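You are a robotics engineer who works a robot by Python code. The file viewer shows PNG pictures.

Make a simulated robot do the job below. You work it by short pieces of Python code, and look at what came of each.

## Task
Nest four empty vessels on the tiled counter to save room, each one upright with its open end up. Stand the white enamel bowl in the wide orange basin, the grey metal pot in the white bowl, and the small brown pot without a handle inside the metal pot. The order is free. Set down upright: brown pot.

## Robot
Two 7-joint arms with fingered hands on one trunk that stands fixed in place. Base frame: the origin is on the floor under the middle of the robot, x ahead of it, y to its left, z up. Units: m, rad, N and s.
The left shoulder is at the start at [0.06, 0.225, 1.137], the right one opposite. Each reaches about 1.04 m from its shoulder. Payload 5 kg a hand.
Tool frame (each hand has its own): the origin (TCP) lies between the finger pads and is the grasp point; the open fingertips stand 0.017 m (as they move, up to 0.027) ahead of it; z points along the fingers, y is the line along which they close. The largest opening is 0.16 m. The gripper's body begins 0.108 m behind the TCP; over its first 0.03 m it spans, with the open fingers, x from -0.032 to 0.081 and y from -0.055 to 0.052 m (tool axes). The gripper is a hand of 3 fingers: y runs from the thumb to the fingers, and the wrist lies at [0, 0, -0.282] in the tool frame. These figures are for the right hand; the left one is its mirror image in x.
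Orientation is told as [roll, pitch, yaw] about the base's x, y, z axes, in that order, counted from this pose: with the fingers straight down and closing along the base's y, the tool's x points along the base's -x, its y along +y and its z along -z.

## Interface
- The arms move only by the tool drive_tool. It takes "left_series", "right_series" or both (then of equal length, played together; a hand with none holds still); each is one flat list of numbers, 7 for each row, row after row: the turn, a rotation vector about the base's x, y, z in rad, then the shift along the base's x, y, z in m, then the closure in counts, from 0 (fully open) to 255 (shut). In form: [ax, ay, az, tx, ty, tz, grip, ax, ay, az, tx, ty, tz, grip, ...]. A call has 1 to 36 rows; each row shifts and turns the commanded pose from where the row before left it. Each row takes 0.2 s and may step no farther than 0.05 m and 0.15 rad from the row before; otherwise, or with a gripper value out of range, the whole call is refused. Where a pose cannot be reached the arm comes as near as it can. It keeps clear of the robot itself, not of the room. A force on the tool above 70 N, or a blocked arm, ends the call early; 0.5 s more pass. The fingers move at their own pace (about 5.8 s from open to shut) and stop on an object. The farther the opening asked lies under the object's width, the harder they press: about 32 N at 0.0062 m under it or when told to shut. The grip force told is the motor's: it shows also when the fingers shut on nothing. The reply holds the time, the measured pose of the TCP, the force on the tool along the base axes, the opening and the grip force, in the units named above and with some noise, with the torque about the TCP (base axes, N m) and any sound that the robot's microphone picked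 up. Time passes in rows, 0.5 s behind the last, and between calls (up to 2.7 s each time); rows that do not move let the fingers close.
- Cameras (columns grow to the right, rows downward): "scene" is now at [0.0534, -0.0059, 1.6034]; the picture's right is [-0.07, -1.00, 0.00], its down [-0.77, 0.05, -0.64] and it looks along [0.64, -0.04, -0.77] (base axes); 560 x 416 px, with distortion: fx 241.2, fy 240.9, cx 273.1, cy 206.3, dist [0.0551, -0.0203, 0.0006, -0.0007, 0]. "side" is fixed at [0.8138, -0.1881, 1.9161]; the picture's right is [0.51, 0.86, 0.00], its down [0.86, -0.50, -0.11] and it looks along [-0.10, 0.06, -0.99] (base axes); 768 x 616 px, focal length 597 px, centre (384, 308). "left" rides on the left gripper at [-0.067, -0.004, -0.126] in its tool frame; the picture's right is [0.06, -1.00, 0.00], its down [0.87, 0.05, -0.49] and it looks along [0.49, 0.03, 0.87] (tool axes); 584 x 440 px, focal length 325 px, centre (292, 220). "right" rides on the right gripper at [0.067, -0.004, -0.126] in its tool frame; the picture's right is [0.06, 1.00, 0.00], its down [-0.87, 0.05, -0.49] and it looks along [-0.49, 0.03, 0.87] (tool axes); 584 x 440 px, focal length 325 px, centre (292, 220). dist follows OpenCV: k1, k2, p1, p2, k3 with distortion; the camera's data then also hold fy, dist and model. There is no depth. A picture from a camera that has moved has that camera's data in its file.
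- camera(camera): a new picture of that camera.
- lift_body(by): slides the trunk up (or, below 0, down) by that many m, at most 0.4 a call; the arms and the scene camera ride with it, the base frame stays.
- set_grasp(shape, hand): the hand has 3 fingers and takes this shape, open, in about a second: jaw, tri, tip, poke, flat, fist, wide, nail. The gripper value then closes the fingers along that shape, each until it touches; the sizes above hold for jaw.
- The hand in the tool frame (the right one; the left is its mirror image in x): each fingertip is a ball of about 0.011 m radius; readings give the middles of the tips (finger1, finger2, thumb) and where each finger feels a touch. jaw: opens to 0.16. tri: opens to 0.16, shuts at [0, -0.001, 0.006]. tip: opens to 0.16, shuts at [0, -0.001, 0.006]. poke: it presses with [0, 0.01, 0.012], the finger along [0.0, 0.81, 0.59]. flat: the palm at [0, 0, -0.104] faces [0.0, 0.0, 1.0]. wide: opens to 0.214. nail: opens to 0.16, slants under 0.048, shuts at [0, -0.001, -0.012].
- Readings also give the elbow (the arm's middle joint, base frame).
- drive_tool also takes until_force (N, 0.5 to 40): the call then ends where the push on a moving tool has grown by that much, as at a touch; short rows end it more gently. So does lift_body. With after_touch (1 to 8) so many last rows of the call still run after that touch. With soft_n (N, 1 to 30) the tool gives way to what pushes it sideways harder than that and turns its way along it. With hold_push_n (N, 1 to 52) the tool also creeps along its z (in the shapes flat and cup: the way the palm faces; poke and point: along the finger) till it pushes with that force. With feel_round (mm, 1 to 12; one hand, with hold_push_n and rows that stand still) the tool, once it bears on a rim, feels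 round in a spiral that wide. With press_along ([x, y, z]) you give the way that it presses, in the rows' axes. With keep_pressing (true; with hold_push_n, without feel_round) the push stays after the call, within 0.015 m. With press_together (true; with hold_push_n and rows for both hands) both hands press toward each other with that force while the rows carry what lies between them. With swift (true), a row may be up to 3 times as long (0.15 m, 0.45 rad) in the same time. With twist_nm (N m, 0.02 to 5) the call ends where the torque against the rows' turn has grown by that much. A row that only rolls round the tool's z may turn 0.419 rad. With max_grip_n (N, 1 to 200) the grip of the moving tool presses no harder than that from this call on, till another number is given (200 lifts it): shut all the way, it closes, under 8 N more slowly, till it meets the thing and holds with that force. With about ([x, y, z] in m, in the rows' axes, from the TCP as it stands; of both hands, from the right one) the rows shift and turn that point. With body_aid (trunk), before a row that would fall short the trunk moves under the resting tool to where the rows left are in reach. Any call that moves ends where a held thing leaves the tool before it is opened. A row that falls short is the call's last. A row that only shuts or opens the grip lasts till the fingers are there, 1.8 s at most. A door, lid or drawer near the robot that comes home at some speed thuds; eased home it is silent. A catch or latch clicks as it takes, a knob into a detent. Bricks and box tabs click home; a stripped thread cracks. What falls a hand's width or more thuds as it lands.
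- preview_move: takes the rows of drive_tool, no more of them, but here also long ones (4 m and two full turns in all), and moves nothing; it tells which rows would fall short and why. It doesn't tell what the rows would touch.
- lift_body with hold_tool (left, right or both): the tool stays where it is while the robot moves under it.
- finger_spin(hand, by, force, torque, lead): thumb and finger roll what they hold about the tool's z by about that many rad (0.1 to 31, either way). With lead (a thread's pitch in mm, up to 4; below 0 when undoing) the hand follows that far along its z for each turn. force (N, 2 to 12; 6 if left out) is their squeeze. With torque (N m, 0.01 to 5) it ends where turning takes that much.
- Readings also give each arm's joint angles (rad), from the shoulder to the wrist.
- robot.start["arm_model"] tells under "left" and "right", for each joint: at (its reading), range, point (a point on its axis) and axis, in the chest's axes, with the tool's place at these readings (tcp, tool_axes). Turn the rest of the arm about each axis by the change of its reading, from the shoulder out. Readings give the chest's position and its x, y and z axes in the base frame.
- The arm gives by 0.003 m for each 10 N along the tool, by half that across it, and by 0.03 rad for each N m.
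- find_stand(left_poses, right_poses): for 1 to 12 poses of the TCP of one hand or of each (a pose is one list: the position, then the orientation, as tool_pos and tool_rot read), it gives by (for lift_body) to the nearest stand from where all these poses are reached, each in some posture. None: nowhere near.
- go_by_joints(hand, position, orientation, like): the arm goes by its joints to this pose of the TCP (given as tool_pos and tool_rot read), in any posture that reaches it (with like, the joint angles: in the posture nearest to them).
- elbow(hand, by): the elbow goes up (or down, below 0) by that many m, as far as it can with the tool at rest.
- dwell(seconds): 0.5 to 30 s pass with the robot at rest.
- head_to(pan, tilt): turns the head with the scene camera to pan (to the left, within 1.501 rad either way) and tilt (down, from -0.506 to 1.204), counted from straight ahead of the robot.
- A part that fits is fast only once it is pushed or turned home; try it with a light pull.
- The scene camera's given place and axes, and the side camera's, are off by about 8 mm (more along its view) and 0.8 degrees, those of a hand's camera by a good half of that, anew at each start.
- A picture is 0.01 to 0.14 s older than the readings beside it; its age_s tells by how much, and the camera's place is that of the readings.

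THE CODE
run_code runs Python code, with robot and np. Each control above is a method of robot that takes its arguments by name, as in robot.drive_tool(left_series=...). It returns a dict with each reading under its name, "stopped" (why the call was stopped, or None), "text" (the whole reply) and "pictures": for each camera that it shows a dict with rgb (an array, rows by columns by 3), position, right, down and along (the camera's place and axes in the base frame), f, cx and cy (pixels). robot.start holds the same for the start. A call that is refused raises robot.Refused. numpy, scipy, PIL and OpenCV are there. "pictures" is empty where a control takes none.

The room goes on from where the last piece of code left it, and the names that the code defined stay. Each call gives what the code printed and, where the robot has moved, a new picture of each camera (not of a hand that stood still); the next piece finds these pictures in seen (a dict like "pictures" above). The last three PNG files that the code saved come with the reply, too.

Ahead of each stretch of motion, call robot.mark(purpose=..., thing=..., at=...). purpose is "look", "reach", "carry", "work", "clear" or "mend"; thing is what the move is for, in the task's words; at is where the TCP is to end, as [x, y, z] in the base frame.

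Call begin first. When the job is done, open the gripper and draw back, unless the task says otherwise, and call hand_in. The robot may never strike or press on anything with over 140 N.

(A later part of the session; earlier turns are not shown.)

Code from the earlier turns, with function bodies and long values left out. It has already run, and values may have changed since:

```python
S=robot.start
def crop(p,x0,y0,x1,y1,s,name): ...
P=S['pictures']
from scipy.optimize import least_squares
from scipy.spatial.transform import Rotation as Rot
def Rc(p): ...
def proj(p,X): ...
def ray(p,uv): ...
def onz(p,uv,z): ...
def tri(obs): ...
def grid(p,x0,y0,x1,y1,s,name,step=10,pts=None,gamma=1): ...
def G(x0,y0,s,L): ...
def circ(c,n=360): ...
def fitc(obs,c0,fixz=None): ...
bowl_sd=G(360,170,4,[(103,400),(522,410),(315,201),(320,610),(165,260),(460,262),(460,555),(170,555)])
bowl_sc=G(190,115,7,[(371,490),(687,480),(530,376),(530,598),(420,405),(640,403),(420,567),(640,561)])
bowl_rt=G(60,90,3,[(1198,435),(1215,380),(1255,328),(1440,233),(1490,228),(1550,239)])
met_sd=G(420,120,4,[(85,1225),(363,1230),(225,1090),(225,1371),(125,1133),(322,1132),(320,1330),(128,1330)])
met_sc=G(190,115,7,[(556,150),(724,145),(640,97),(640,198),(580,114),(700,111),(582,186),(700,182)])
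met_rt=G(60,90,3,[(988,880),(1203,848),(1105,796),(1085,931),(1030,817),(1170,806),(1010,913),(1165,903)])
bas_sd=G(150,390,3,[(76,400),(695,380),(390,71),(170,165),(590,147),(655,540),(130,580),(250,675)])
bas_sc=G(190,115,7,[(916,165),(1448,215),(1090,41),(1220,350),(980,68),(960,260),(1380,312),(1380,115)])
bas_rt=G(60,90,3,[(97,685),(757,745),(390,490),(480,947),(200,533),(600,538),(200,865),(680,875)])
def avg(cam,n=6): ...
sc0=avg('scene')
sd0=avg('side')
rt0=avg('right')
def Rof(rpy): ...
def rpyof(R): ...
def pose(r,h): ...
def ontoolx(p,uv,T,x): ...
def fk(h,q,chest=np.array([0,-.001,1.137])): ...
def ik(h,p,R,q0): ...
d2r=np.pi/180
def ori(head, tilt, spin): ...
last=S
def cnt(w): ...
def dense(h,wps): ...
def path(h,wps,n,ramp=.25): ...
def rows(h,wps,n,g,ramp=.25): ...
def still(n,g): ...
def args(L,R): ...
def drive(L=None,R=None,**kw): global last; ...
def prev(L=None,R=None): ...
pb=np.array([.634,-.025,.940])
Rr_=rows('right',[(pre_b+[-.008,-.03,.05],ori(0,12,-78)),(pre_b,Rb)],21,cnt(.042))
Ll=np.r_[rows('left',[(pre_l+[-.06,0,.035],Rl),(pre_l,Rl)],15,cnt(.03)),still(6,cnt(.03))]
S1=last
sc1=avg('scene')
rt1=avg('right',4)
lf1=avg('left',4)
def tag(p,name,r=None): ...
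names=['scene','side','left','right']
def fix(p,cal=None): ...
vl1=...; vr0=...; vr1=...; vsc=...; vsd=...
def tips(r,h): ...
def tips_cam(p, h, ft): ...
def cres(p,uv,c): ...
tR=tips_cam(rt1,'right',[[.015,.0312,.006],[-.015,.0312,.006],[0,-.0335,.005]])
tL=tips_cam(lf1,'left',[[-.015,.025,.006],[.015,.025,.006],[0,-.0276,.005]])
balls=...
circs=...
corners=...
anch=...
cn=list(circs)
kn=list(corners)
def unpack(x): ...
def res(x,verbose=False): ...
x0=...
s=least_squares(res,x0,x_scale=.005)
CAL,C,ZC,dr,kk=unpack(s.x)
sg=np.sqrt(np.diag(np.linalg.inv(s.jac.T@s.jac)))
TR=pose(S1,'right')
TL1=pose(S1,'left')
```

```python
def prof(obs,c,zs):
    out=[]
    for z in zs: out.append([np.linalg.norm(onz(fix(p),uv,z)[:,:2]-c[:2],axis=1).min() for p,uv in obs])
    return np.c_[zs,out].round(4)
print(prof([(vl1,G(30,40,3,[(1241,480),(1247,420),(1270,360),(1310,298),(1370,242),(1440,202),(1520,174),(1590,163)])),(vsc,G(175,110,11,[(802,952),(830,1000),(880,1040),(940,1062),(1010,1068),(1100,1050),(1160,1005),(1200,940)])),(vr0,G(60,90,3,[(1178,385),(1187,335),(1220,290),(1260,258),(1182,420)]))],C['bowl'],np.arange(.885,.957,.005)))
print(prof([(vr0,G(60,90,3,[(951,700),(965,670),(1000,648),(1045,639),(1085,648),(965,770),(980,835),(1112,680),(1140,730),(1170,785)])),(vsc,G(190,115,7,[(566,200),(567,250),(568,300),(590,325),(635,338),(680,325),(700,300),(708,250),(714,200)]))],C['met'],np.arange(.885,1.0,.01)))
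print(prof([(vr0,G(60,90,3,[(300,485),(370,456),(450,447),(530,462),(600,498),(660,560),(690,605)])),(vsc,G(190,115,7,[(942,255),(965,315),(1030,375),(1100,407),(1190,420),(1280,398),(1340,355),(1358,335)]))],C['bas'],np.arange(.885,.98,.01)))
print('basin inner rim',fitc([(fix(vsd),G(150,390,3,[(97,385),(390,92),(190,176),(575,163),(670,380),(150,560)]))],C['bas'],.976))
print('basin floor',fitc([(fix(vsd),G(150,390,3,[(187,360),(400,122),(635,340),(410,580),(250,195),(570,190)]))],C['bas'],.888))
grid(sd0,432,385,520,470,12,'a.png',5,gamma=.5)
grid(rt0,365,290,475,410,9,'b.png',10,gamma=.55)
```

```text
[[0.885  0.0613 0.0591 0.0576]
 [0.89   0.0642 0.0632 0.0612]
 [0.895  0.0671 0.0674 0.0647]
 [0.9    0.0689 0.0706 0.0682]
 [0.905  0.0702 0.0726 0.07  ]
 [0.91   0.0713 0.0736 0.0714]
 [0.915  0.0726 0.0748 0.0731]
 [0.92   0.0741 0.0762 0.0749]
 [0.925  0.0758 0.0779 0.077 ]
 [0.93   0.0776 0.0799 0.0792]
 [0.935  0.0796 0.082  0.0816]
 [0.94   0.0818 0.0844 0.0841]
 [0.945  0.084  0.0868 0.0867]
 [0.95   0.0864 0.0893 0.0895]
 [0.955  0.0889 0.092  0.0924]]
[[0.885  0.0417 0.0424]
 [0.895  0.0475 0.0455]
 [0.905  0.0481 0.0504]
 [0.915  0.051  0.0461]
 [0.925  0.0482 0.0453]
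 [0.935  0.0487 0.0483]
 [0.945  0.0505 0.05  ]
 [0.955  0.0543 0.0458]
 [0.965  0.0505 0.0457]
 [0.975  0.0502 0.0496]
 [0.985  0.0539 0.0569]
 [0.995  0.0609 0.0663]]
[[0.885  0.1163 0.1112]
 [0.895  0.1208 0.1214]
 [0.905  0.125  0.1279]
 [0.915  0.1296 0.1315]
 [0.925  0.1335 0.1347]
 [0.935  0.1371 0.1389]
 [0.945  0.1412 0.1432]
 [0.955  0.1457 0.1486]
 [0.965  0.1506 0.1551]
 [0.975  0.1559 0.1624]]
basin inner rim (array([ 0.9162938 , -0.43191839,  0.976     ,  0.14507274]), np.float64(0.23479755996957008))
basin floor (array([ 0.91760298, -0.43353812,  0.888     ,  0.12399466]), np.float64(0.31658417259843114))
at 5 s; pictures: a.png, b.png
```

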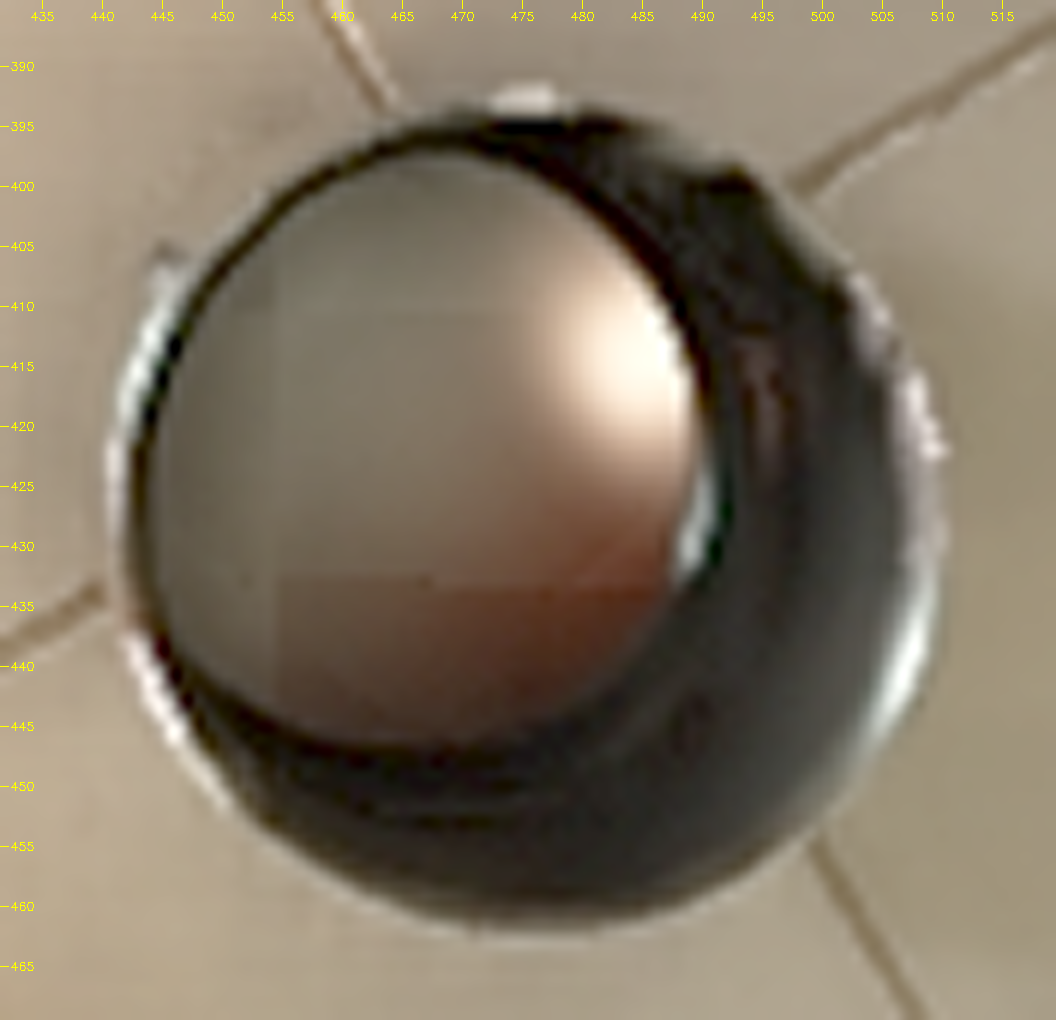

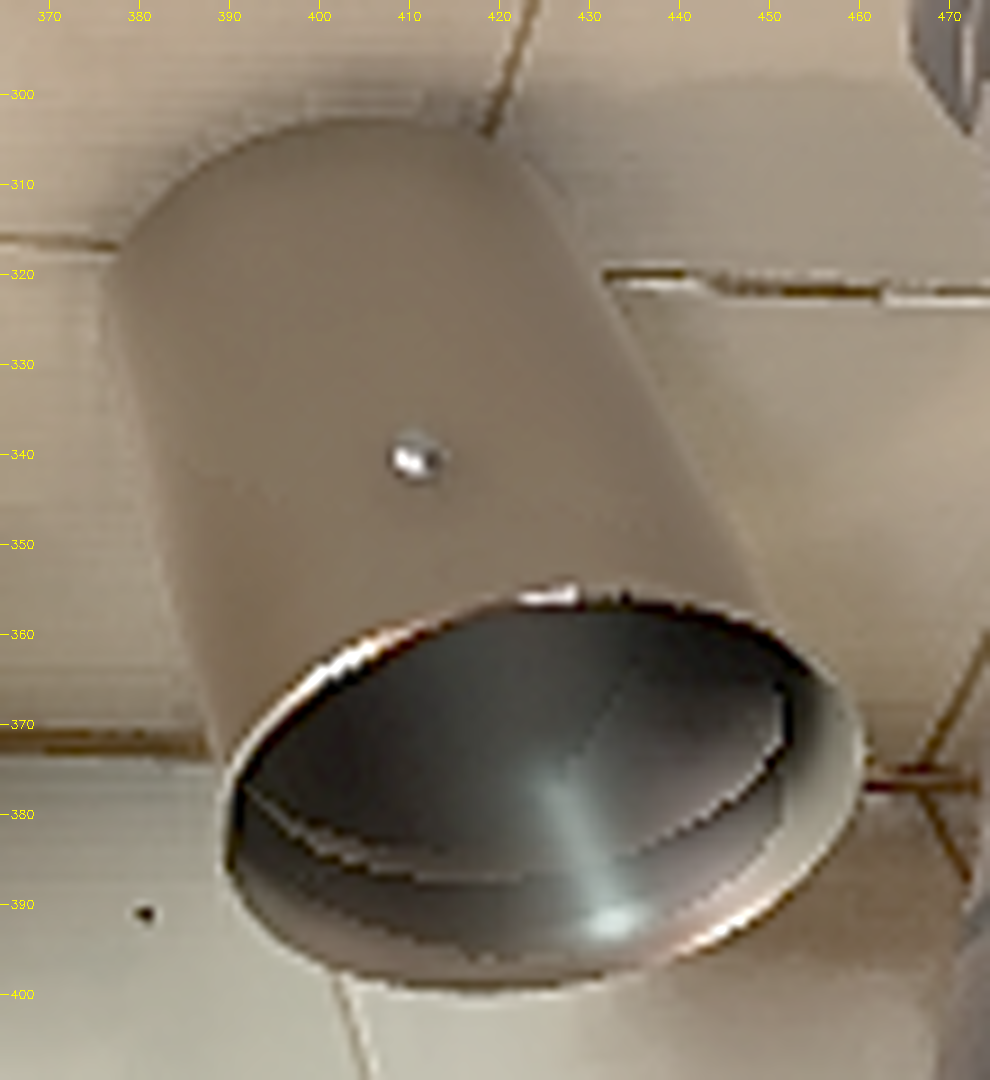

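```python
Rb=ori(0,20,-90); pb=np.array([C['bowl'][0]-.0755,C['bowl'][1],.936])-Rb[:,2]*.0055
robot.mark(purpose='reach',thing='white enamel bowl',at=[float(x) for x in pb])
Rr_=np.r_[rows('right',[(pb,Rb)],7,np.linspace(cnt(.04),cnt(.022),7),.4),still(4,255)]
r=drive(None,Rr_)
```

```text
t: 8.4
left_tool_pos: [0.767, 0.1763, 1.0199]
left_tool_rot: [-0.001, 0.001, 0.0]
left_ft_force: [0.5, -0.2, 0.8]
left_mean force: [-0.2, -0.28, 0.0]
left_wrist_torque: [0.02, 0.0, -0.01]
left_opening: 0.031
left_grasp_force: 0.0
left_shape: jaw
left_fingertips: [[-0.015, 0.0247, 0.0061], [0.0147, 0.0247, 0.0057], [0.0003, -0.0276, 0.0052]]
left_joint angles: [-0.178, 1.009, -0.093, 0.794, -0.778, 1.67, 1.25]
left_elbow: [0.4187, 0.2302, 1.3289]
right_tool_pos: [0.6344, -0.0222, 0.9394]
right_tool_rot: [0.345, 0.0, -1.571]
right_ft_force: [0.1, -0.2, 0.3]
right_mean force: [0.3, -0.06, -0.22]
right_wrist_torque: [0.01, 0.01, -0.01]
right_opening: 0.0013
right_grasp_force: 31.9
right_shape: jaw
right_fingertips: [[0.0149, 0.0109, 0.0062], [-0.0146, 0.0111, 0.0064], [0.0006, -0.0105, 0.0037]]
right_touch: [[0.0173, 0.0025, 0.0046], [-0.0156, 0.0042, 0.0045], [0.0014, -0.002, 0.0056]]
right_joint angles: [-0.525, 0.745, -0.14, 1.829, -0.934, 0.599, 0.892]
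right_elbow: [0.3235, -0.1817, 1.4398]
right joints allow a turn about the tool's z of: [3.84, -4.014]
trunk travel left (down, up): [-0.525, 0.065]
chest position: [-0.0004, -0.0009, 1.137]
chest axes: [[1.0, 0.0, -0.0002], [0.0, 1.0, 0.0], [0.0002, 0.0, 1.0]]
head pan, tilt: [-0.07, 0.876]
at 8 s; pictures: scene, right, side
```

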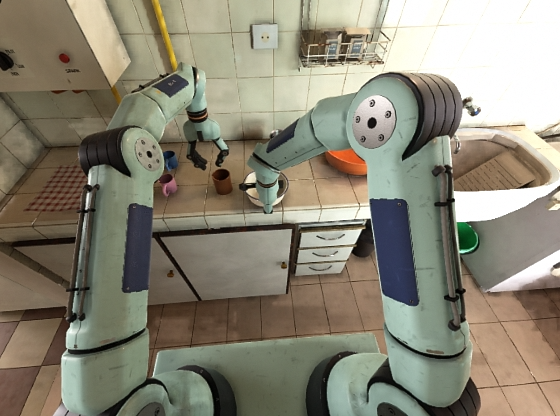

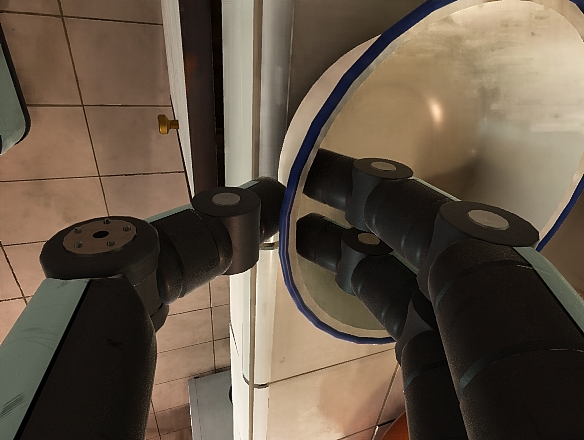

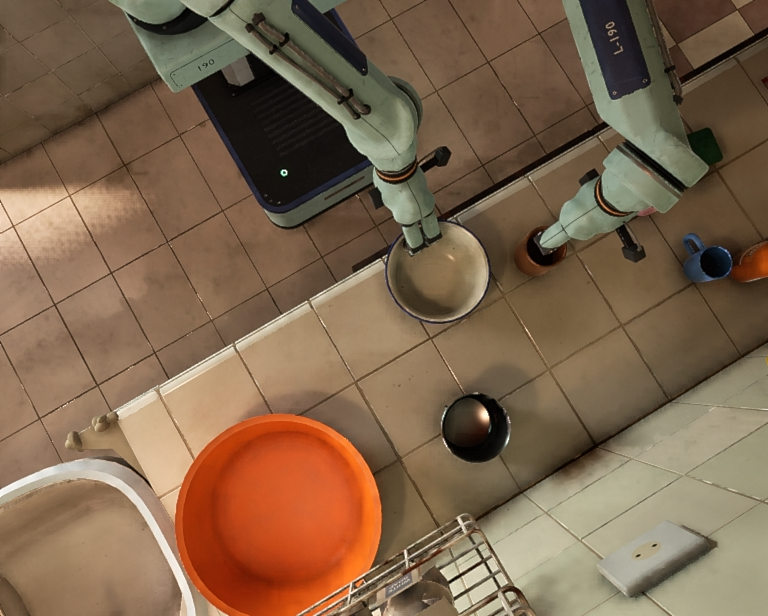

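```python
S2=last; rt2=seen['right']
robot.mark(purpose='carry',thing='white enamel bowl',at=[0.865,-0.42,0.944])
r=drive(None,rows('right',[(pb+[.003,-.002,.035],Rb),(pb+[.02,-.03,.08],Rb)],6,255,.4))
```

```text
t: 10.1
left_tool_pos: [0.7671, 0.1764, 1.0198]
left_tool_rot: [-0.001, 0.001, 0.0]
left_ft_force: [-0.1, -0.4, 0.6]
left_wrist_torque: [0.0, -0.01, 0.02]
left_opening: 0.031
left_grasp_force: 0.0
left_shape: jaw
left_fingertips: [[-0.015, 0.0247, 0.0061], [0.0147, 0.0247, 0.0057], [0.0003, -0.0276, 0.0052]]
left_joint angles: [-0.178, 1.009, -0.091, 0.794, -0.778, 1.669, 1.25]
left_elbow: [0.4187, 0.2302, 1.3289]
right_tool_pos: [0.6552, -0.0521, 1.022]
right_tool_rot: [0.349, 0.0, -1.57]
right_ft_force: [-0.8, -0.4, -0.8]
right_wrist_torque: [0.05, 0.14, 0.0]
right_opening: 0.0013
right_grasp_force: 31.6
right_shape: jaw
right_fingertips: [[0.0147, 0.0107, 0.0073], [-0.0146, 0.0111, 0.0064], [0.0002, -0.0102, 0.0048]]
right_touch: [[0.0168, 0.0062, 0.005], [-0.0162, 0.0042, 0.0041], [0.0005, -0.002, 0.0055]]
right_joint angles: [-0.443, 0.618, -0.052, 1.742, -0.894, 0.808, 0.646]
right_elbow: [0.3006, -0.225, 1.4609]
right joints allow a turn about the tool's z of: [4.538, -3.84]
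trunk travel left (down, up): [-0.525, 0.065]
chest position: [-0.0003, -0.0009, 1.1371]
chest axes: [[1.0, 0.0, -0.0003], [0.0, 1.0, 0.0], [0.0003, 0.0, 1.0]]
head pan, tilt: [-0.07, 0.876]
at 10 s; pictures: scene, right, side
```

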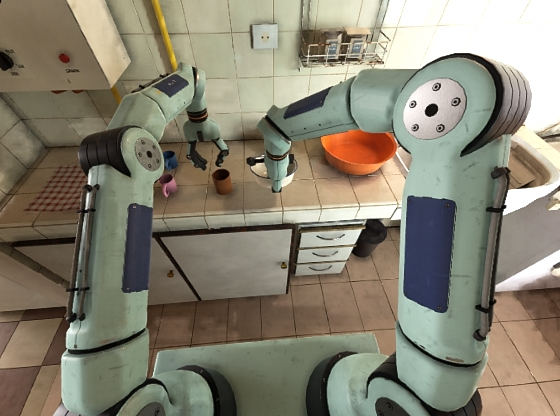

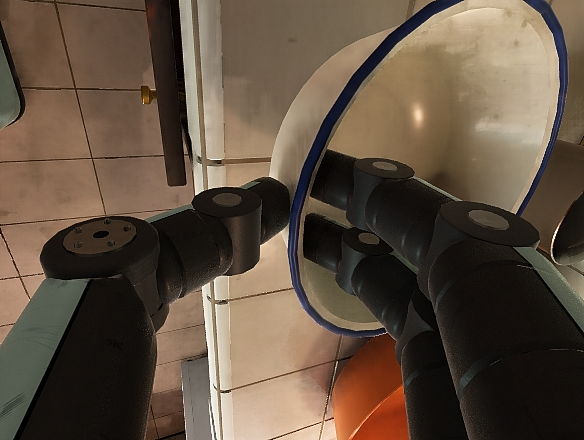

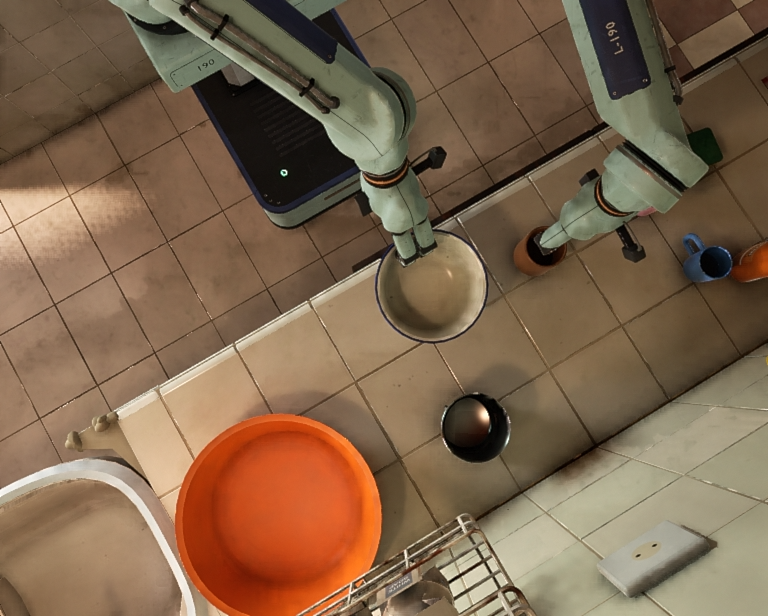

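```python
def bluepts(p,roi=None):
    a=p['rgb'].astype(int); m=(a[...,2]>a[...,0]+14)&(a[...,2]>a[...,1]+14)
    if roi is not None:
        k=np.zeros_like(m); k[roi[1]:roi[3],roi[0]:roi[2]]=1; m&=k
    v,u=np.nonzero(m); return np.c_[u,v][::max(1,len(u)//400)].astype(float)
def fit3(obs,c0,rad):
    def f(x):
        n=np.array([x[3],x[4],1.]); n/=np.linalg.norm(n); r=[]
        for p,uv in obs:
            uv=np.array(uv); d=ray(p,uv); t=((x[:3]-p['position'])@n)/(d@n); X=p['position']+d*t[:,None]-x[:3]
            X/=np.linalg.norm(X,axis=1)[:,None]; Y=x[:3]+rad*X
            a=proj(p,Y); t=proj(p,Y+1e-4*np.cross(n,X))-a; t/=np.linalg.norm(t,axis=1)[:,None]
            e=uv-a; r+=list(e[:,0]*t[:,1]-e[:,1]*t[:,0])
        return np.array(r)
    s=least_squares(f,np.r_[c0,0,0],loss='soft_l1',f_scale=3); return s.x.round(4),np.degrees(np.arctan(s.x[3:])).round(1),np.sqrt(np.mean(s.fun**2)).round(2)
S3=last
for p,c in [(rt2,C['bowl'][:3]),(seen['right'],C['bowl'][:3]+[.02,-.03,.07]),(robot.camera(camera='right')['pictures']['right'],C['bowl'][:3]+[.02,-.03,.07])]:
    print(fit3([(fix(tag(p,'right')),bluepts(p,(250,0,584,400)))],c,.085))
p=fix(tag(seen['right'],'right'))
for x in (.01,.0125,.0145): print(ontoolx(p,[(227,200),(101,234)],pose(S3,'right'),x).round(4))
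for x in (.0255,.0275): print(ontoolx(p,[(384,166),(488,219)],pose(S3,'right'),x).round(4))
grid(seen['side'],350,130,500,350,5,'a.png',10,gamma=.7)
```

```text
(array([ 0.7101, -0.0232,  0.9532, -0.0043, -0.0032]), array([-0.2, -0.2]), np.float64(2.48))
(array([ 0.7341, -0.0546,  1.0248,  0.1426,  0.0028]), array([8.1, 0.2]), np.float64(2.1))
(array([ 0.734 , -0.0546,  1.025 ,  0.1429,  0.0039]), array([8.1, 0.2]), np.float64(2.25))
[[ 0.01   -0.0239 -0.0153]
 [ 0.01   -0.0548 -0.0416]]
[[ 0.0125 -0.023  -0.0203]
 [ 0.0125 -0.0524 -0.0453]]
[[ 0.0145 -0.0222 -0.0243]
 [ 0.0145 -0.0505 -0.0483]]
[[ 0.0255  0.0302 -0.0126]
 [ 0.0255  0.0479 -0.048 ]]
[[ 0.0275  0.0283 -0.0184]
 [ 0.0275  0.0451 -0.0519]]
at 10 s; pictures: a.png
```

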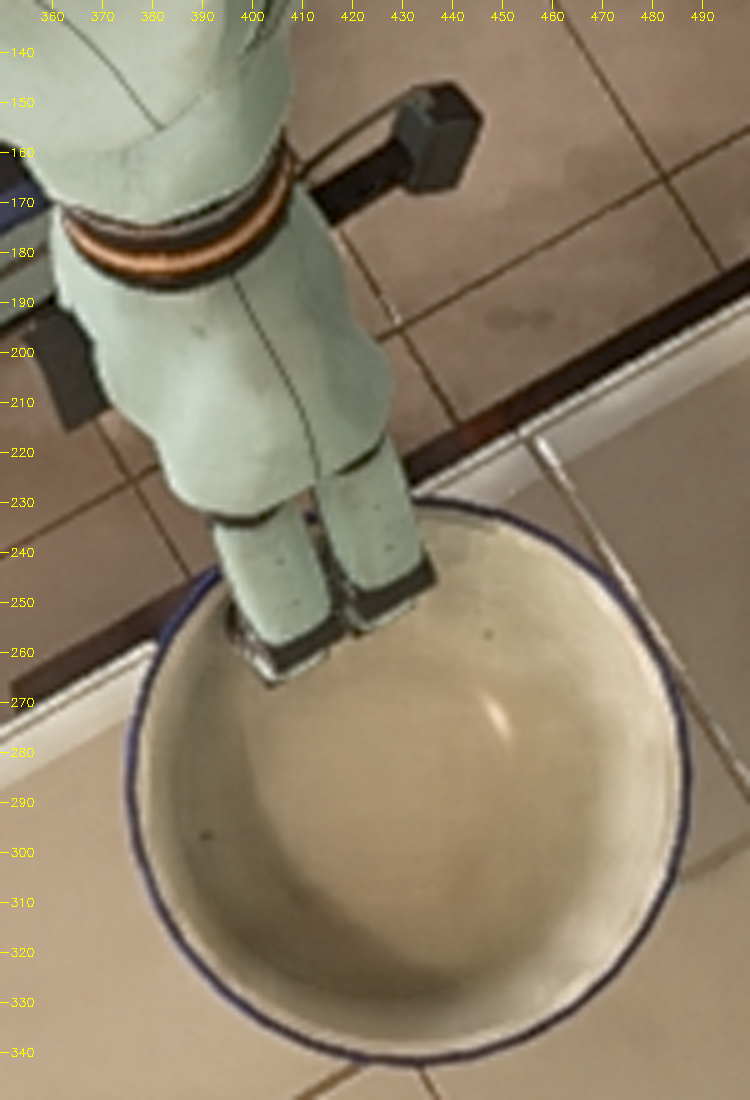

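```python
hd=-14; u=np.array([np.cos(hd*d2r),np.sin(hd*d2r)])
Rp=ori(hd,23,-90); pp=np.r_[C['bas'][:2]-.048*u,.972]
Rr_=rows('right',[([.72,-.19,1.075],ori(-6,23,-90)),([.83,-.39,1.07],ori(hd,24,-90)),(pp+[-.002,.001,.04],Rp),(pp,Rp)],20,255)
t=robot.preview_move(**args(None,Rr_))['text']; print(t)
if t.startswith('every row'):
    robot.mark(purpose='carry',thing='white enamel bowl',at=[float(pp[0]),float(pp[1]),0.944])
    r=drive(None,Rr_)
```

```text
every row is in reach
right fingertips at the last pose, as now bent (base frame): [[0.886, -0.41, 0.97], [0.878, -0.438, 0.971], [0.862, -0.419, 0.964]]
t: 14.7
left_tool_pos: [0.767, 0.1762, 1.0199]
left_tool_rot: [-0.001, 0.001, 0.0]
left_ft_force: [0.5, 0.6, 0.2]
left_wrist_torque: [0.03, 0.03, 0.04]
left_opening: 0.031
left_grasp_force: 0.0
left_shape: jaw
left_fingertips: [[-0.015, 0.0247, 0.0061], [0.0147, 0.0247, 0.0057], [0.0003, -0.0276, 0.0052]]
left_joint angles: [-0.178, 1.009, -0.093, 0.794, -0.778, 1.669, 1.25]
left_elbow: [0.4187, 0.2302, 1.3289]
right_tool_pos: [0.8675, -0.42, 0.9721]
right_tool_rot: [0.407, -0.001, -1.815]
right_ft_force: [0.5, 1.0, -2.4]
right_wrist_torque: [0.05, 0.13, -0.01]
right_opening: 0.0014
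right_grasp_force: 31.9
right_shape: jaw
right_fingertips: [[0.0148, 0.0102, 0.0061], [-0.0146, 0.0111, 0.0064], [0.0002, -0.0102, 0.0048]]
right_touch: [[0.0167, 0.0035, 0.0043], [-0.0166, 0.0044, 0.0043], [0.0007, -0.0024, 0.0062]]
right_joint angles: [0.161, 0.998, -0.047, 0.792, -0.667, 1.047, -0.112]
right_elbow: [0.4131, -0.3458, 1.2892]
right joints allow a turn about the tool's z of: [3.665, -2.967]
trunk travel left (down, up): [-0.525, 0.065]
chest position: [-0.0004, -0.0011, 1.1371]
chest axes: [[1.0, 0.0, -0.0002], [0.0, 1.0, 0.0001], [0.0002, -0.0001, 1.0]]
head pan, tilt: [-0.07, 0.876]
at 15 s; pictures: scene, right, side
```

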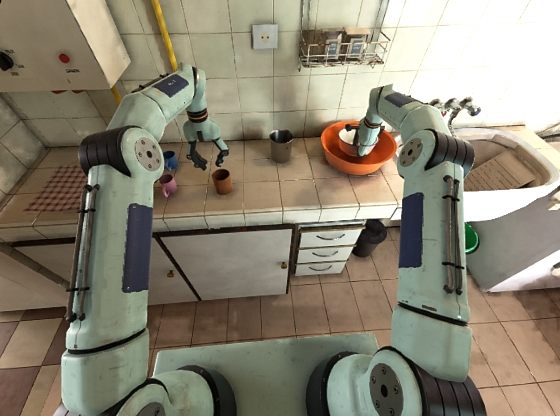

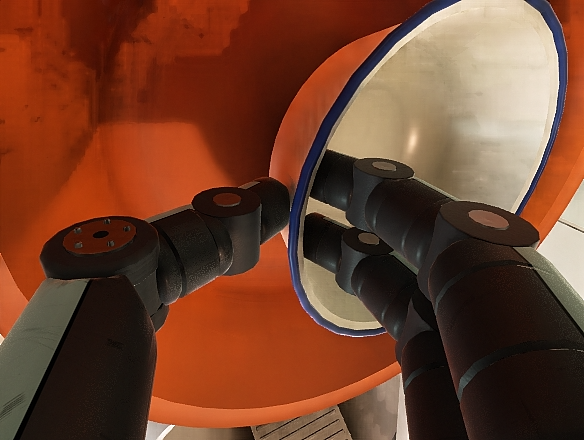

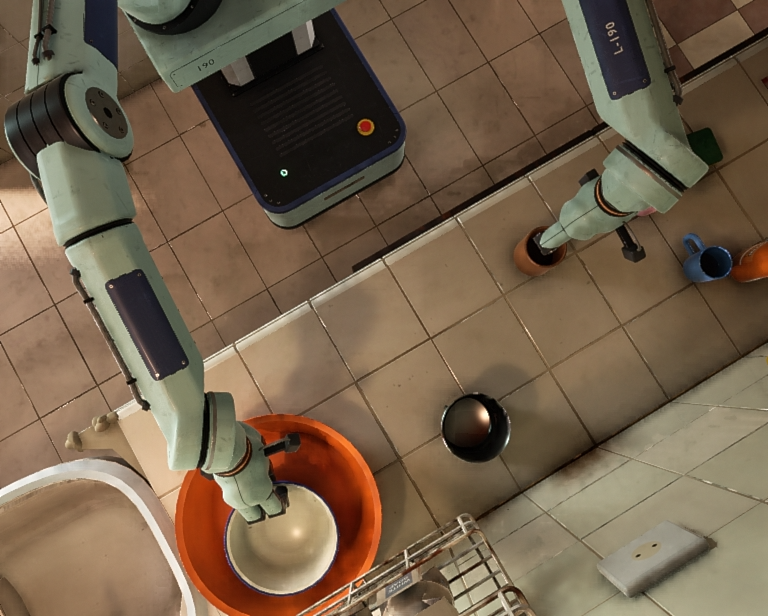

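```python
pd=np.r_[pp[:2]+.002*u,.939]
r=drive(None,rows('right',[(pd,ori(hd,22,-90))],10,255,.3),until_force=5)
print(fit3([(fix(tag(r['pictures'].get('right') or robot.camera(camera='right')['pictures']['right'],'right')),bluepts(r['pictures'].get('right') or robot.camera(camera='right')['pictures']['right'],(250,0,584,400)))],np.array([.945,-.44,.96]),.085))
```

```text
t: 16.9
left_tool_pos: [0.7669, 0.1762, 1.0199]
left_tool_rot: [-0.001, 0.001, 0.0]
left_ft_force: [0.1, 0.0, 0.5]
left_wrist_torque: [0.01, 0.03, 0.04]
left_opening: 0.031
left_grasp_force: 0.0
left_shape: jaw
left_fingertips: [[-0.015, 0.0247, 0.0061], [0.0147, 0.0247, 0.0057], [0.0003, -0.0276, 0.0052]]
left_joint angles: [-0.178, 1.009, -0.093, 0.794, -0.778, 1.669, 1.25]
left_elbow: [0.4187, 0.2302, 1.3289]
right_tool_pos: [0.8744, -0.4222, 0.9393]
right_tool_rot: [0.387, -0.002, -1.814]
right_ft_force: [-0.6, -0.5, 0.4]
right_wrist_torque: [-0.01, 0.05, 0.0]
right_opening: 0.0011
right_grasp_force: 32.4
right_shape: jaw
right_fingertips: [[0.0159, 0.0076, 0.0043], [-0.015, 0.0106, 0.0057], [0.0002, -0.0102, 0.0048]]
right_touch: [[0.0168, 0.0008, 0.0045], [-0.0168, 0.0024, 0.0046], [-0.0001, -0.0022, 0.0048]]
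right_joint angles: [0.176, 1.072, -0.049, 0.724, -0.661, 1.059, -0.129]
right_elbow: [0.4239, -0.3427, 1.2653]
right joints allow a turn about the tool's z of: [3.491, -2.967]
trunk travel left (down, up): [-0.525, 0.065]
chest position: [-0.0005, -0.0011, 1.1372]
chest axes: [[1.0, 0.0, -0.0001], [0.0, 1.0, 0.0001], [0.0001, -0.0001, 1.0]]
head pan, tilt: [-0.07, 0.876]
(array([ 0.9482, -0.4383,  0.9593, -0.0353,  0.0063]), array([-2. ,  0.4]), np.float64(2.23))
at 17 s; pictures: scene, right, side
```

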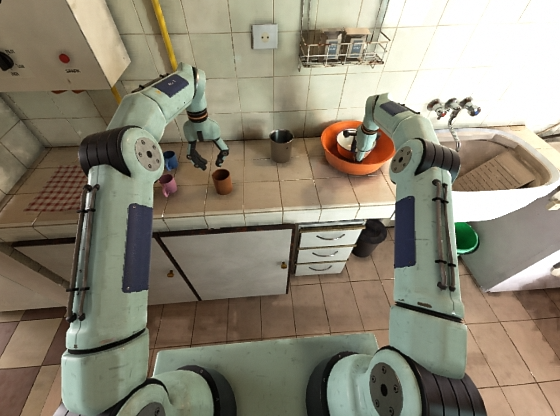

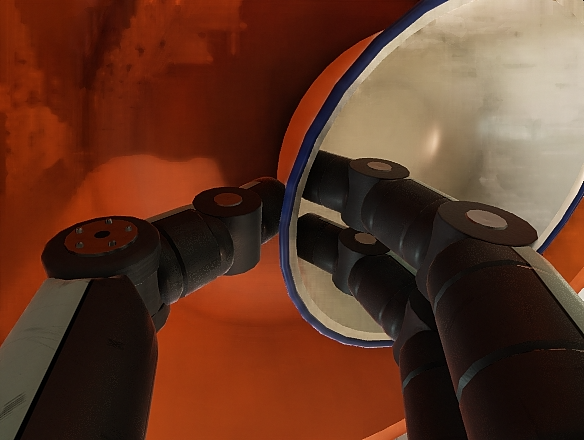

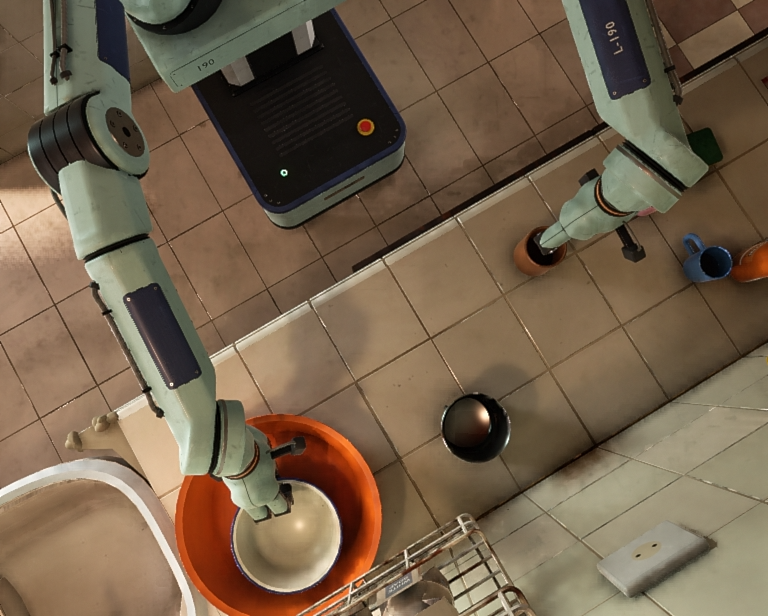

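```python
from scipy.optimize import minimize
def caps(a,b,ra,rb,n=12): return np.c_[np.linspace(a,b,n),np.linspace(ra,rb,n)]
def handballs(e):
    B=[]
    for x in (-.015,.015):
        t,d,p,b=np.array([[x,.011+e,.006],[x,.029+.9*e,-.016],[x,.046+.65*e,-.050],[x,.036,-.115]])
        B+=[caps(t,d,.0105,.0105),caps(d,p,.0115,.0115),caps(p,b,.0125,.0125)]
    t,d,p,b=np.array([[0,-.012-e,.005],[0,-.024-.85*e,-.020],[0,-.053-.6*e,-.046],[0,-.038,-.11]])
    B+=[caps(t,d,.012,.012),caps(d,p,.013,.013),caps(p,b,.0145,.0145)]
    return np.concatenate(B)
def wall_d(X,r0,r1,z0,z1):
    q=np.c_[np.hypot(X[:,0],X[:,1])-r0,X[:,2]-z0]; v=np.array([r1-r0,z1-z0]); t=np.clip(q@v/(v@v),0,1)
    d=np.linalg.norm(q-t[:,None]*v,axis=1); return np.where((t<1)&(q[:,0]>t*v[0]),-d,d)
for Rin in (.047,.050):
  for mode in ('thumb_in','fingers_in'):
    for rel in (0,8):
      out=[]
      for lean in (0,5,10,15,20):
        sg_=1 if mode=='thumb_in' else -1
        B=handballs(0 if sg_==1 else .0045); H=np.c_[B[:,0],sg_*B[:,1],-(B[:,2]-.0055)]
        cy=-.0315 if sg_==1 else -.029
        a=np.linspace(0,2*np.pi,36); ring=lambda r,z:np.c_[r*np.cos(a),cy+r*np.sin(a),np.full(36,z)]
        pot=np.r_[ring(.0345,.007),ring(.0345,-.072),ring(.031,-.076)]
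        H=Rot.from_euler('x',lean*d2r).apply(H); Rp_=Rot.from_euler('x',(lean-rel)*d2r); pot=Rp_.apply(pot); com=Rp_.apply([0,cy,-.04])
        best=None
        for z in np.arange(.135,.07,-.001):
            ok=[y for y in np.arange(0,.04,.0005) if (wall_d(H+[0,y,z],Rin-.003,Rin,0,.118)-B[:,3]).min()>0 and wall_d(pot+[0,y,z],Rin-.003,Rin,0,.118).min()>0 and pot[:,2].min()+z>.003]
            if not ok: break
            best=(lean,round(z,3),round(ok[0],4),'gap',round(pot[:,2].min()+z-.003,3),'com',round(com[2]+z-.039,3))
        out.append(best)
      print(Rin,mode,rel); [print('    ',*o) for o in out if o]
```

```text
0.047 thumb_in 0
     0 0.121 0.021 gap 0.042 com 0.042
     5 0.117 0.0145 gap 0.033 com 0.035
     10 0.114 0.0195 gap 0.025 com 0.03
     15 0.111 0.019 gap 0.018 com 0.025
     20 0.124 0.018 gap 0.028 com 0.037
0.047 thumb_in 8
     0 0.128 0.0385 gap 0.05 com 0.054
     5 0.124 0.0245 gap 0.045 com 0.047
     10 0.114 0.0185 gap 0.033 com 0.034
     15 0.113 0.02 gap 0.027 com 0.03
     20 0.107 0.0195 gap 0.017 com 0.022
0.047 fingers_in 0
     0 0.121 0.0185 gap 0.042 com 0.042
     5 0.114 0.017 gap 0.03 com 0.033
     10 0.111 0.0175 gap 0.023 com 0.028
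     15 0.101 0.017 gap 0.009 com 0.016
     20 0.117 0.0155 gap 0.022 com 0.03
0.047 fingers_in 8
     0 0.126 0.039 gap 0.047 com 0.051
     5 0.125 0.022 gap 0.046 com 0.048
     10 0.109 0.017 gap 0.028 com 0.029
     15 0.104 0.0175 gap 0.018 com 0.022
     20 0.102 0.018 gap 0.012 com 0.018
0.05 thumb_in 0
     0 0.113 0.018 gap 0.034 com 0.034
     5 0.109 0.017 gap 0.025 com 0.027
     10 0.104 0.017 gap 0.015 com 0.02
     15 0.098 0.0165 gap 0.005 com 0.012
     20 0.103 0.0155 gap 0.007 com 0.016
0.05 thumb_in 8
     0 0.124 0.027 gap 0.046 com 0.05
     5 0.115 0.0215 gap 0.036 com 0.038
     10 0.103 0.0165 gap 0.022 com 0.023
     15 0.099 0.017 gap 0.013 com 0.016
     20 0.102 0.0205 gap 0.012 com 0.017
0.05 fingers_in 0
     0 0.108 0.016 gap 0.029 com 0.029
     5 0.099 0.0145 gap 0.015 com 0.018
     10 0.094 0.0145 gap 0.006 com 0.011
     15 0.092 0.017 gap 0.0 com 0.007
     20 0.099 0.0175 gap 0.004 com 0.012
0.05 fingers_in 8
     0 0.126 0.0245 gap 0.047 com 0.051
     5 0.112 0.0195 gap 0.033 com 0.035
     10 0.094 0.0145 gap 0.013 com 0.014
     15 0.092 0.017 gap 0.006 com 0.01
     20 0.096 0.021 gap 0.006 com 0.012
at 17 s; pictures: none, as the robot has not moved
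```

```python
p0,Ra=pose(last,'right')
pe=p0+[-.035,.025,.105]
robot.mark(purpose='clear',thing='white enamel bowl',at=[float(x) for x in pe])
g=[cnt(.018)]*3+[cnt(.03),cnt(.06)]+[cnt(.132)]*3
r=drive(None,np.r_[still(3,cnt(.016)),rows('right',[(p0-Ra[:,2]*.045,Ra),(pe,ori(-14,26,-98))],8,g,.4)])
```

```text
t: 20.6
left_tool_pos: [0.7668, 0.1761, 1.0201]
left_tool_rot: [-0.001, 0.001, 0.0]
left_ft_force: [0.1, 0.1, -0.7]
left_wrist_torque: [0.01, -0.01, 0.02]
left_opening: 0.031
left_grasp_force: 0.1
left_shape: jaw
left_fingertips: [[-0.015, 0.0247, 0.0061], [0.0147, 0.0247, 0.0057], [0.0003, -0.0276, 0.0052]]
left_joint angles: [-0.178, 1.009, -0.093, 0.794, -0.778, 1.669, 1.25]
left_elbow: [0.4187, 0.2302, 1.3289]
right_tool_pos: [0.8391, -0.3966, 1.0442]
right_tool_rot: [0.442, 0.067, -1.944]
right_ft_force: [0.2, 0.0, 0.2]
right_wrist_torque: [0.06, -0.05, 0.02]
right_opening: 0.0786
right_grasp_force: 0.0
right_shape: jaw
right_fingertips: [[0.0149, 0.0498, 0.0059], [-0.0155, 0.0496, 0.0067], [0.0, -0.0517, 0.005]]
right_joint angles: [0.089, 0.794, -0.061, 1.04, -0.691, 0.976, 0.143]
right_elbow: [0.3707, -0.3385, 1.3653]
right joints allow a turn about the tool's z of: [3.84, -3.316]
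trunk travel left (down, up): [-0.525, 0.065]
chest position: [-0.0006, -0.0012, 1.1374]
chest axes: [[1.0, 0.0, 0.0], [0.0, 1.0, 0.0002], [0.0, -0.0002, 1.0]]
head pan, tilt: [-0.07, 0.876]
at 21 s; pictures: scene, right, side
```

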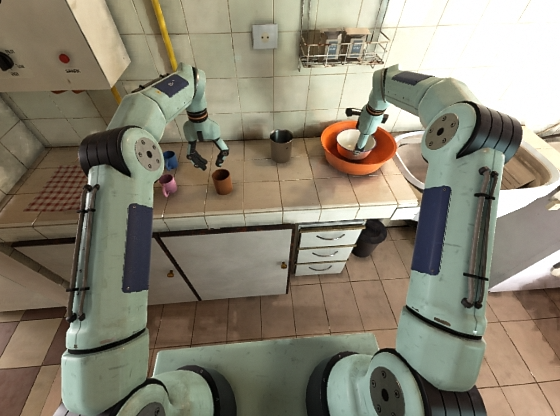

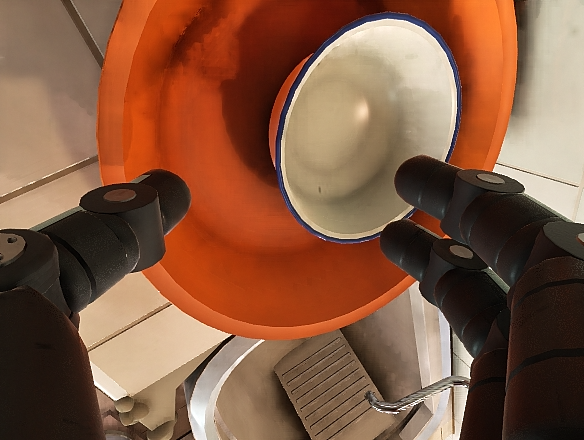

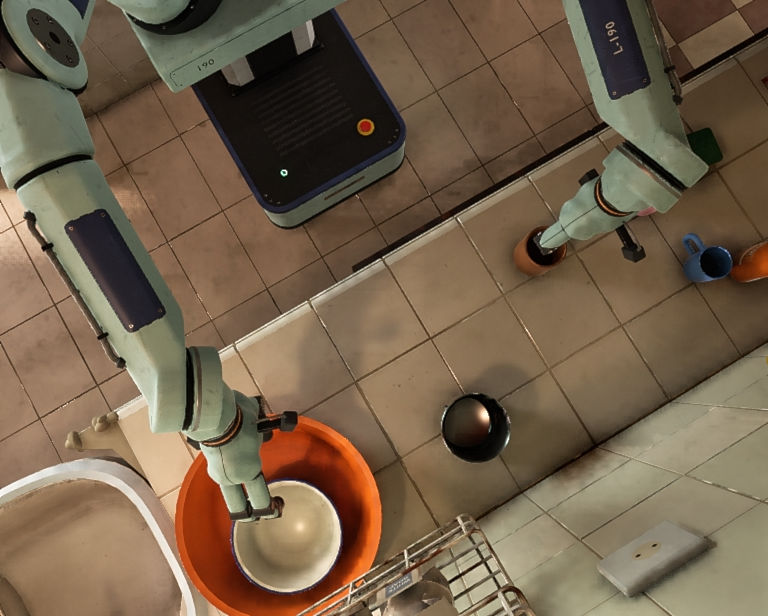

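```python
print(fit3([(fix(tag(seen['right'],'right')),bluepts(seen['right'],(260,0,475,250)))],np.array([.945,-.44,.96]),.085))
Rm=ori(8,62,-180); pm=np.r_[C['met'][:2],.974]-Rm[:,2]*.0055; pre_m=pm-Rm[:,2]*.085
Rl=Rot.from_euler('x',-3*d2r).as_matrix()@ori(0,0,0); pl=np.array([C['br'][0],C['br'][1]-.029,.955])-Rl[:,2]*.0055; pre_l=pl+[0,0,.032]
print('left z',Rl[:,2])
Rr_=rows('right',[([.825,-.23,1.055],ori(-2,50,-150)),(pre_m,Rm)],17,cnt(.134))
Ll=np.r_[still(9,cnt(.03)),rows('left',[(pre_l,Rl)],8,cnt(.026),.4)]
prev(Ll,Rr_)
def longrows(start,poses,g):
    out=[];p,R=start
    for a,B in poses: out.append(np.r_[Rot.from_matrix(B@R.T).as_rotvec(),np.array(a)-p,g]); p,R=np.array(a),B
    return np.array(out)
t=robot.preview_move(**args(None,np.r_[Rr_,longrows((pre_m,Rm),[(pm,Rm),([.75,0.02,.99],ori(10,62,-180)),([.85,-.25,1.1],ori(-5,62,-180)),([.945,-.44,1.09],ori(-14,62,-180)),([.945,-.44,.985],ori(-14,62,-180))],100)])); print(t)
```

```text
(array([ 0.949 , -0.4378,  0.9577, -0.0064, -0.0045]), array([-0.4, -0.3]), np.float64(1.12))
left z [ 0.         -0.05233596 -0.99862953]
every row is in reach
left fingertips at the last pose, as now bent (base frame): [[0.78, 0.144, 0.986], [0.75, 0.144, 0.986], [0.765, 0.092, 0.99]]
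right fingertips at the last pose, as now bent (base frame): [[0.895, -0.188, 1.026], [0.88, -0.191, 1.0], [0.865, -0.037, 1.013]]
{'stopped': None, 'text': 'every row is in reach\nright fingertips at the last pose, as now bent (base frame): [[0.94, -0.517, 0.995], [0.925, -0.513, 0.969], [0.969, -0.366, 0.982]]', 'every row is in reach': '', 'right fingertips at the last pose, as now bent (base frame)': [[0.94, -0.517, 0.995], [0.925, -0.513, 0.969], [0.969, -0.366, 0.982]], 'pictures': {}}
at 22 s; pictures: scene, right, side
```

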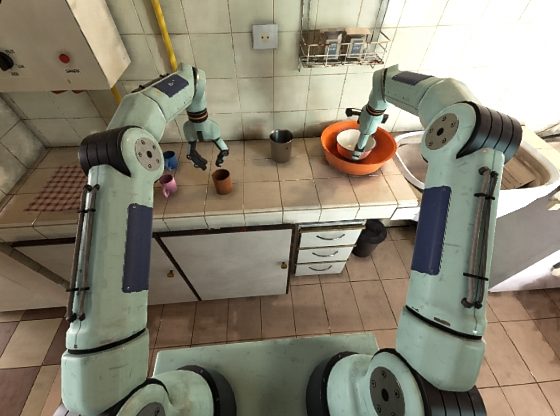

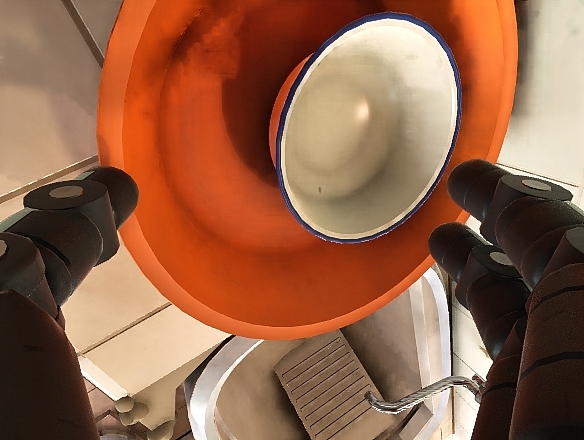

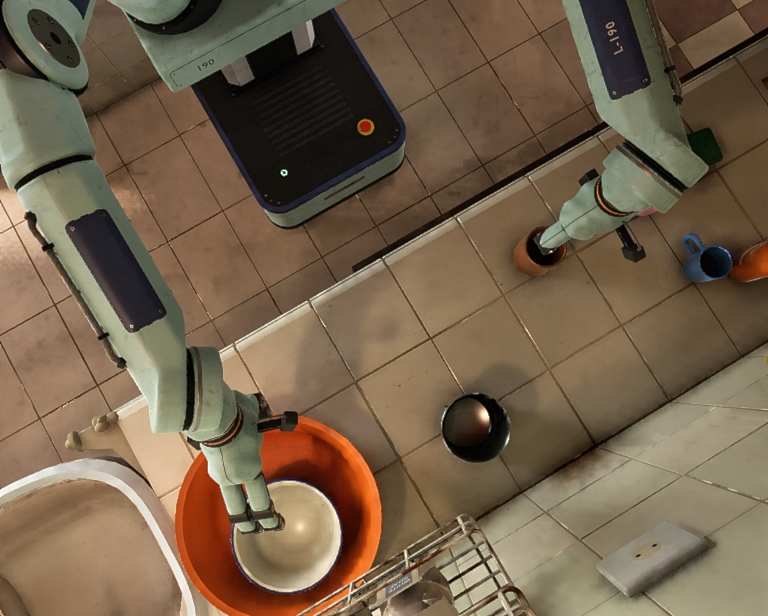

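```python
bowl_c=np.array([.949,-.4378])
robot.mark(purpose='reach',thing='grey metal pot',at=[float(x) for x in pm])
r=drive(Ll,Rr_)
S4=last
lf2=avg('left',3); rt3=avg('right',2)
grid(lf2,130,40,430,320,4,'a.png',20,gamma=.55,pts=proj(fix(tag(lf2,'left')),circ(C['br'],90)))
grid(rt3,130,20,460,320,4,'b.png',20,gamma=.6,pts=proj(fix(tag(rt3,'right')),circ(C['met'],120)))
```

```text
t: 25.6
left_tool_pos: [0.7654, 0.1204, 0.9929]
left_tool_rot: [-0.048, -0.003, 0.0]
left_ft_force: [-0.8, 0.5, -0.5]
left_wrist_torque: [0.02, -0.03, 0.01]
left_opening: 0.026
left_grasp_force: 0.0
left_shape: jaw
left_fingertips: [[-0.0157, 0.023, 0.0063], [0.0151, 0.0233, 0.0056], [0.0004, -0.0256, 0.0046]]
left_joint angles: [-0.211, 1.052, -0.061, 0.819, -0.724, 1.588, 1.346]
left_elbow: [0.4216, 0.2087, 1.3163]
right_tool_pos: [0.8718, -0.1145, 1.0168]
right_tool_rot: [-0.005, 1.079, -3.01]
right_ft_force: [0.1, 0.1, 0.9]
right_wrist_torque: [-0.02, -0.03, 0.04]
right_opening: 0.1339
right_grasp_force: 0.0
right_shape: jaw
right_fingertips: [[0.0149, 0.076, 0.0065], [-0.0151, 0.0768, 0.0054], [0.0006, -0.0796, 0.0047]]
right_joint angles: [-0.511, 0.918, -0.564, 1.646, -0.024, -0.433, 1.885]
right_elbow: [0.3663, -0.1612, 1.3918]
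left joints allow a turn about the tool's z of: [4.363, -1.745]
right joints allow a turn about the tool's z of: [3.665, -6.283]
trunk travel left (down, up): [-0.525, 0.065]
chest position: [-0.0002, 0.0001, 1.1365]
chest axes: [[1.0, 0.0, -0.0001], [0.0, 1.0, 0.0], [0.0001, 0.0, 1.0]]
head pan, tilt: [-0.07, 0.876]
at 26 s; pictures: scene, right, left, side, a.png, b.png
```

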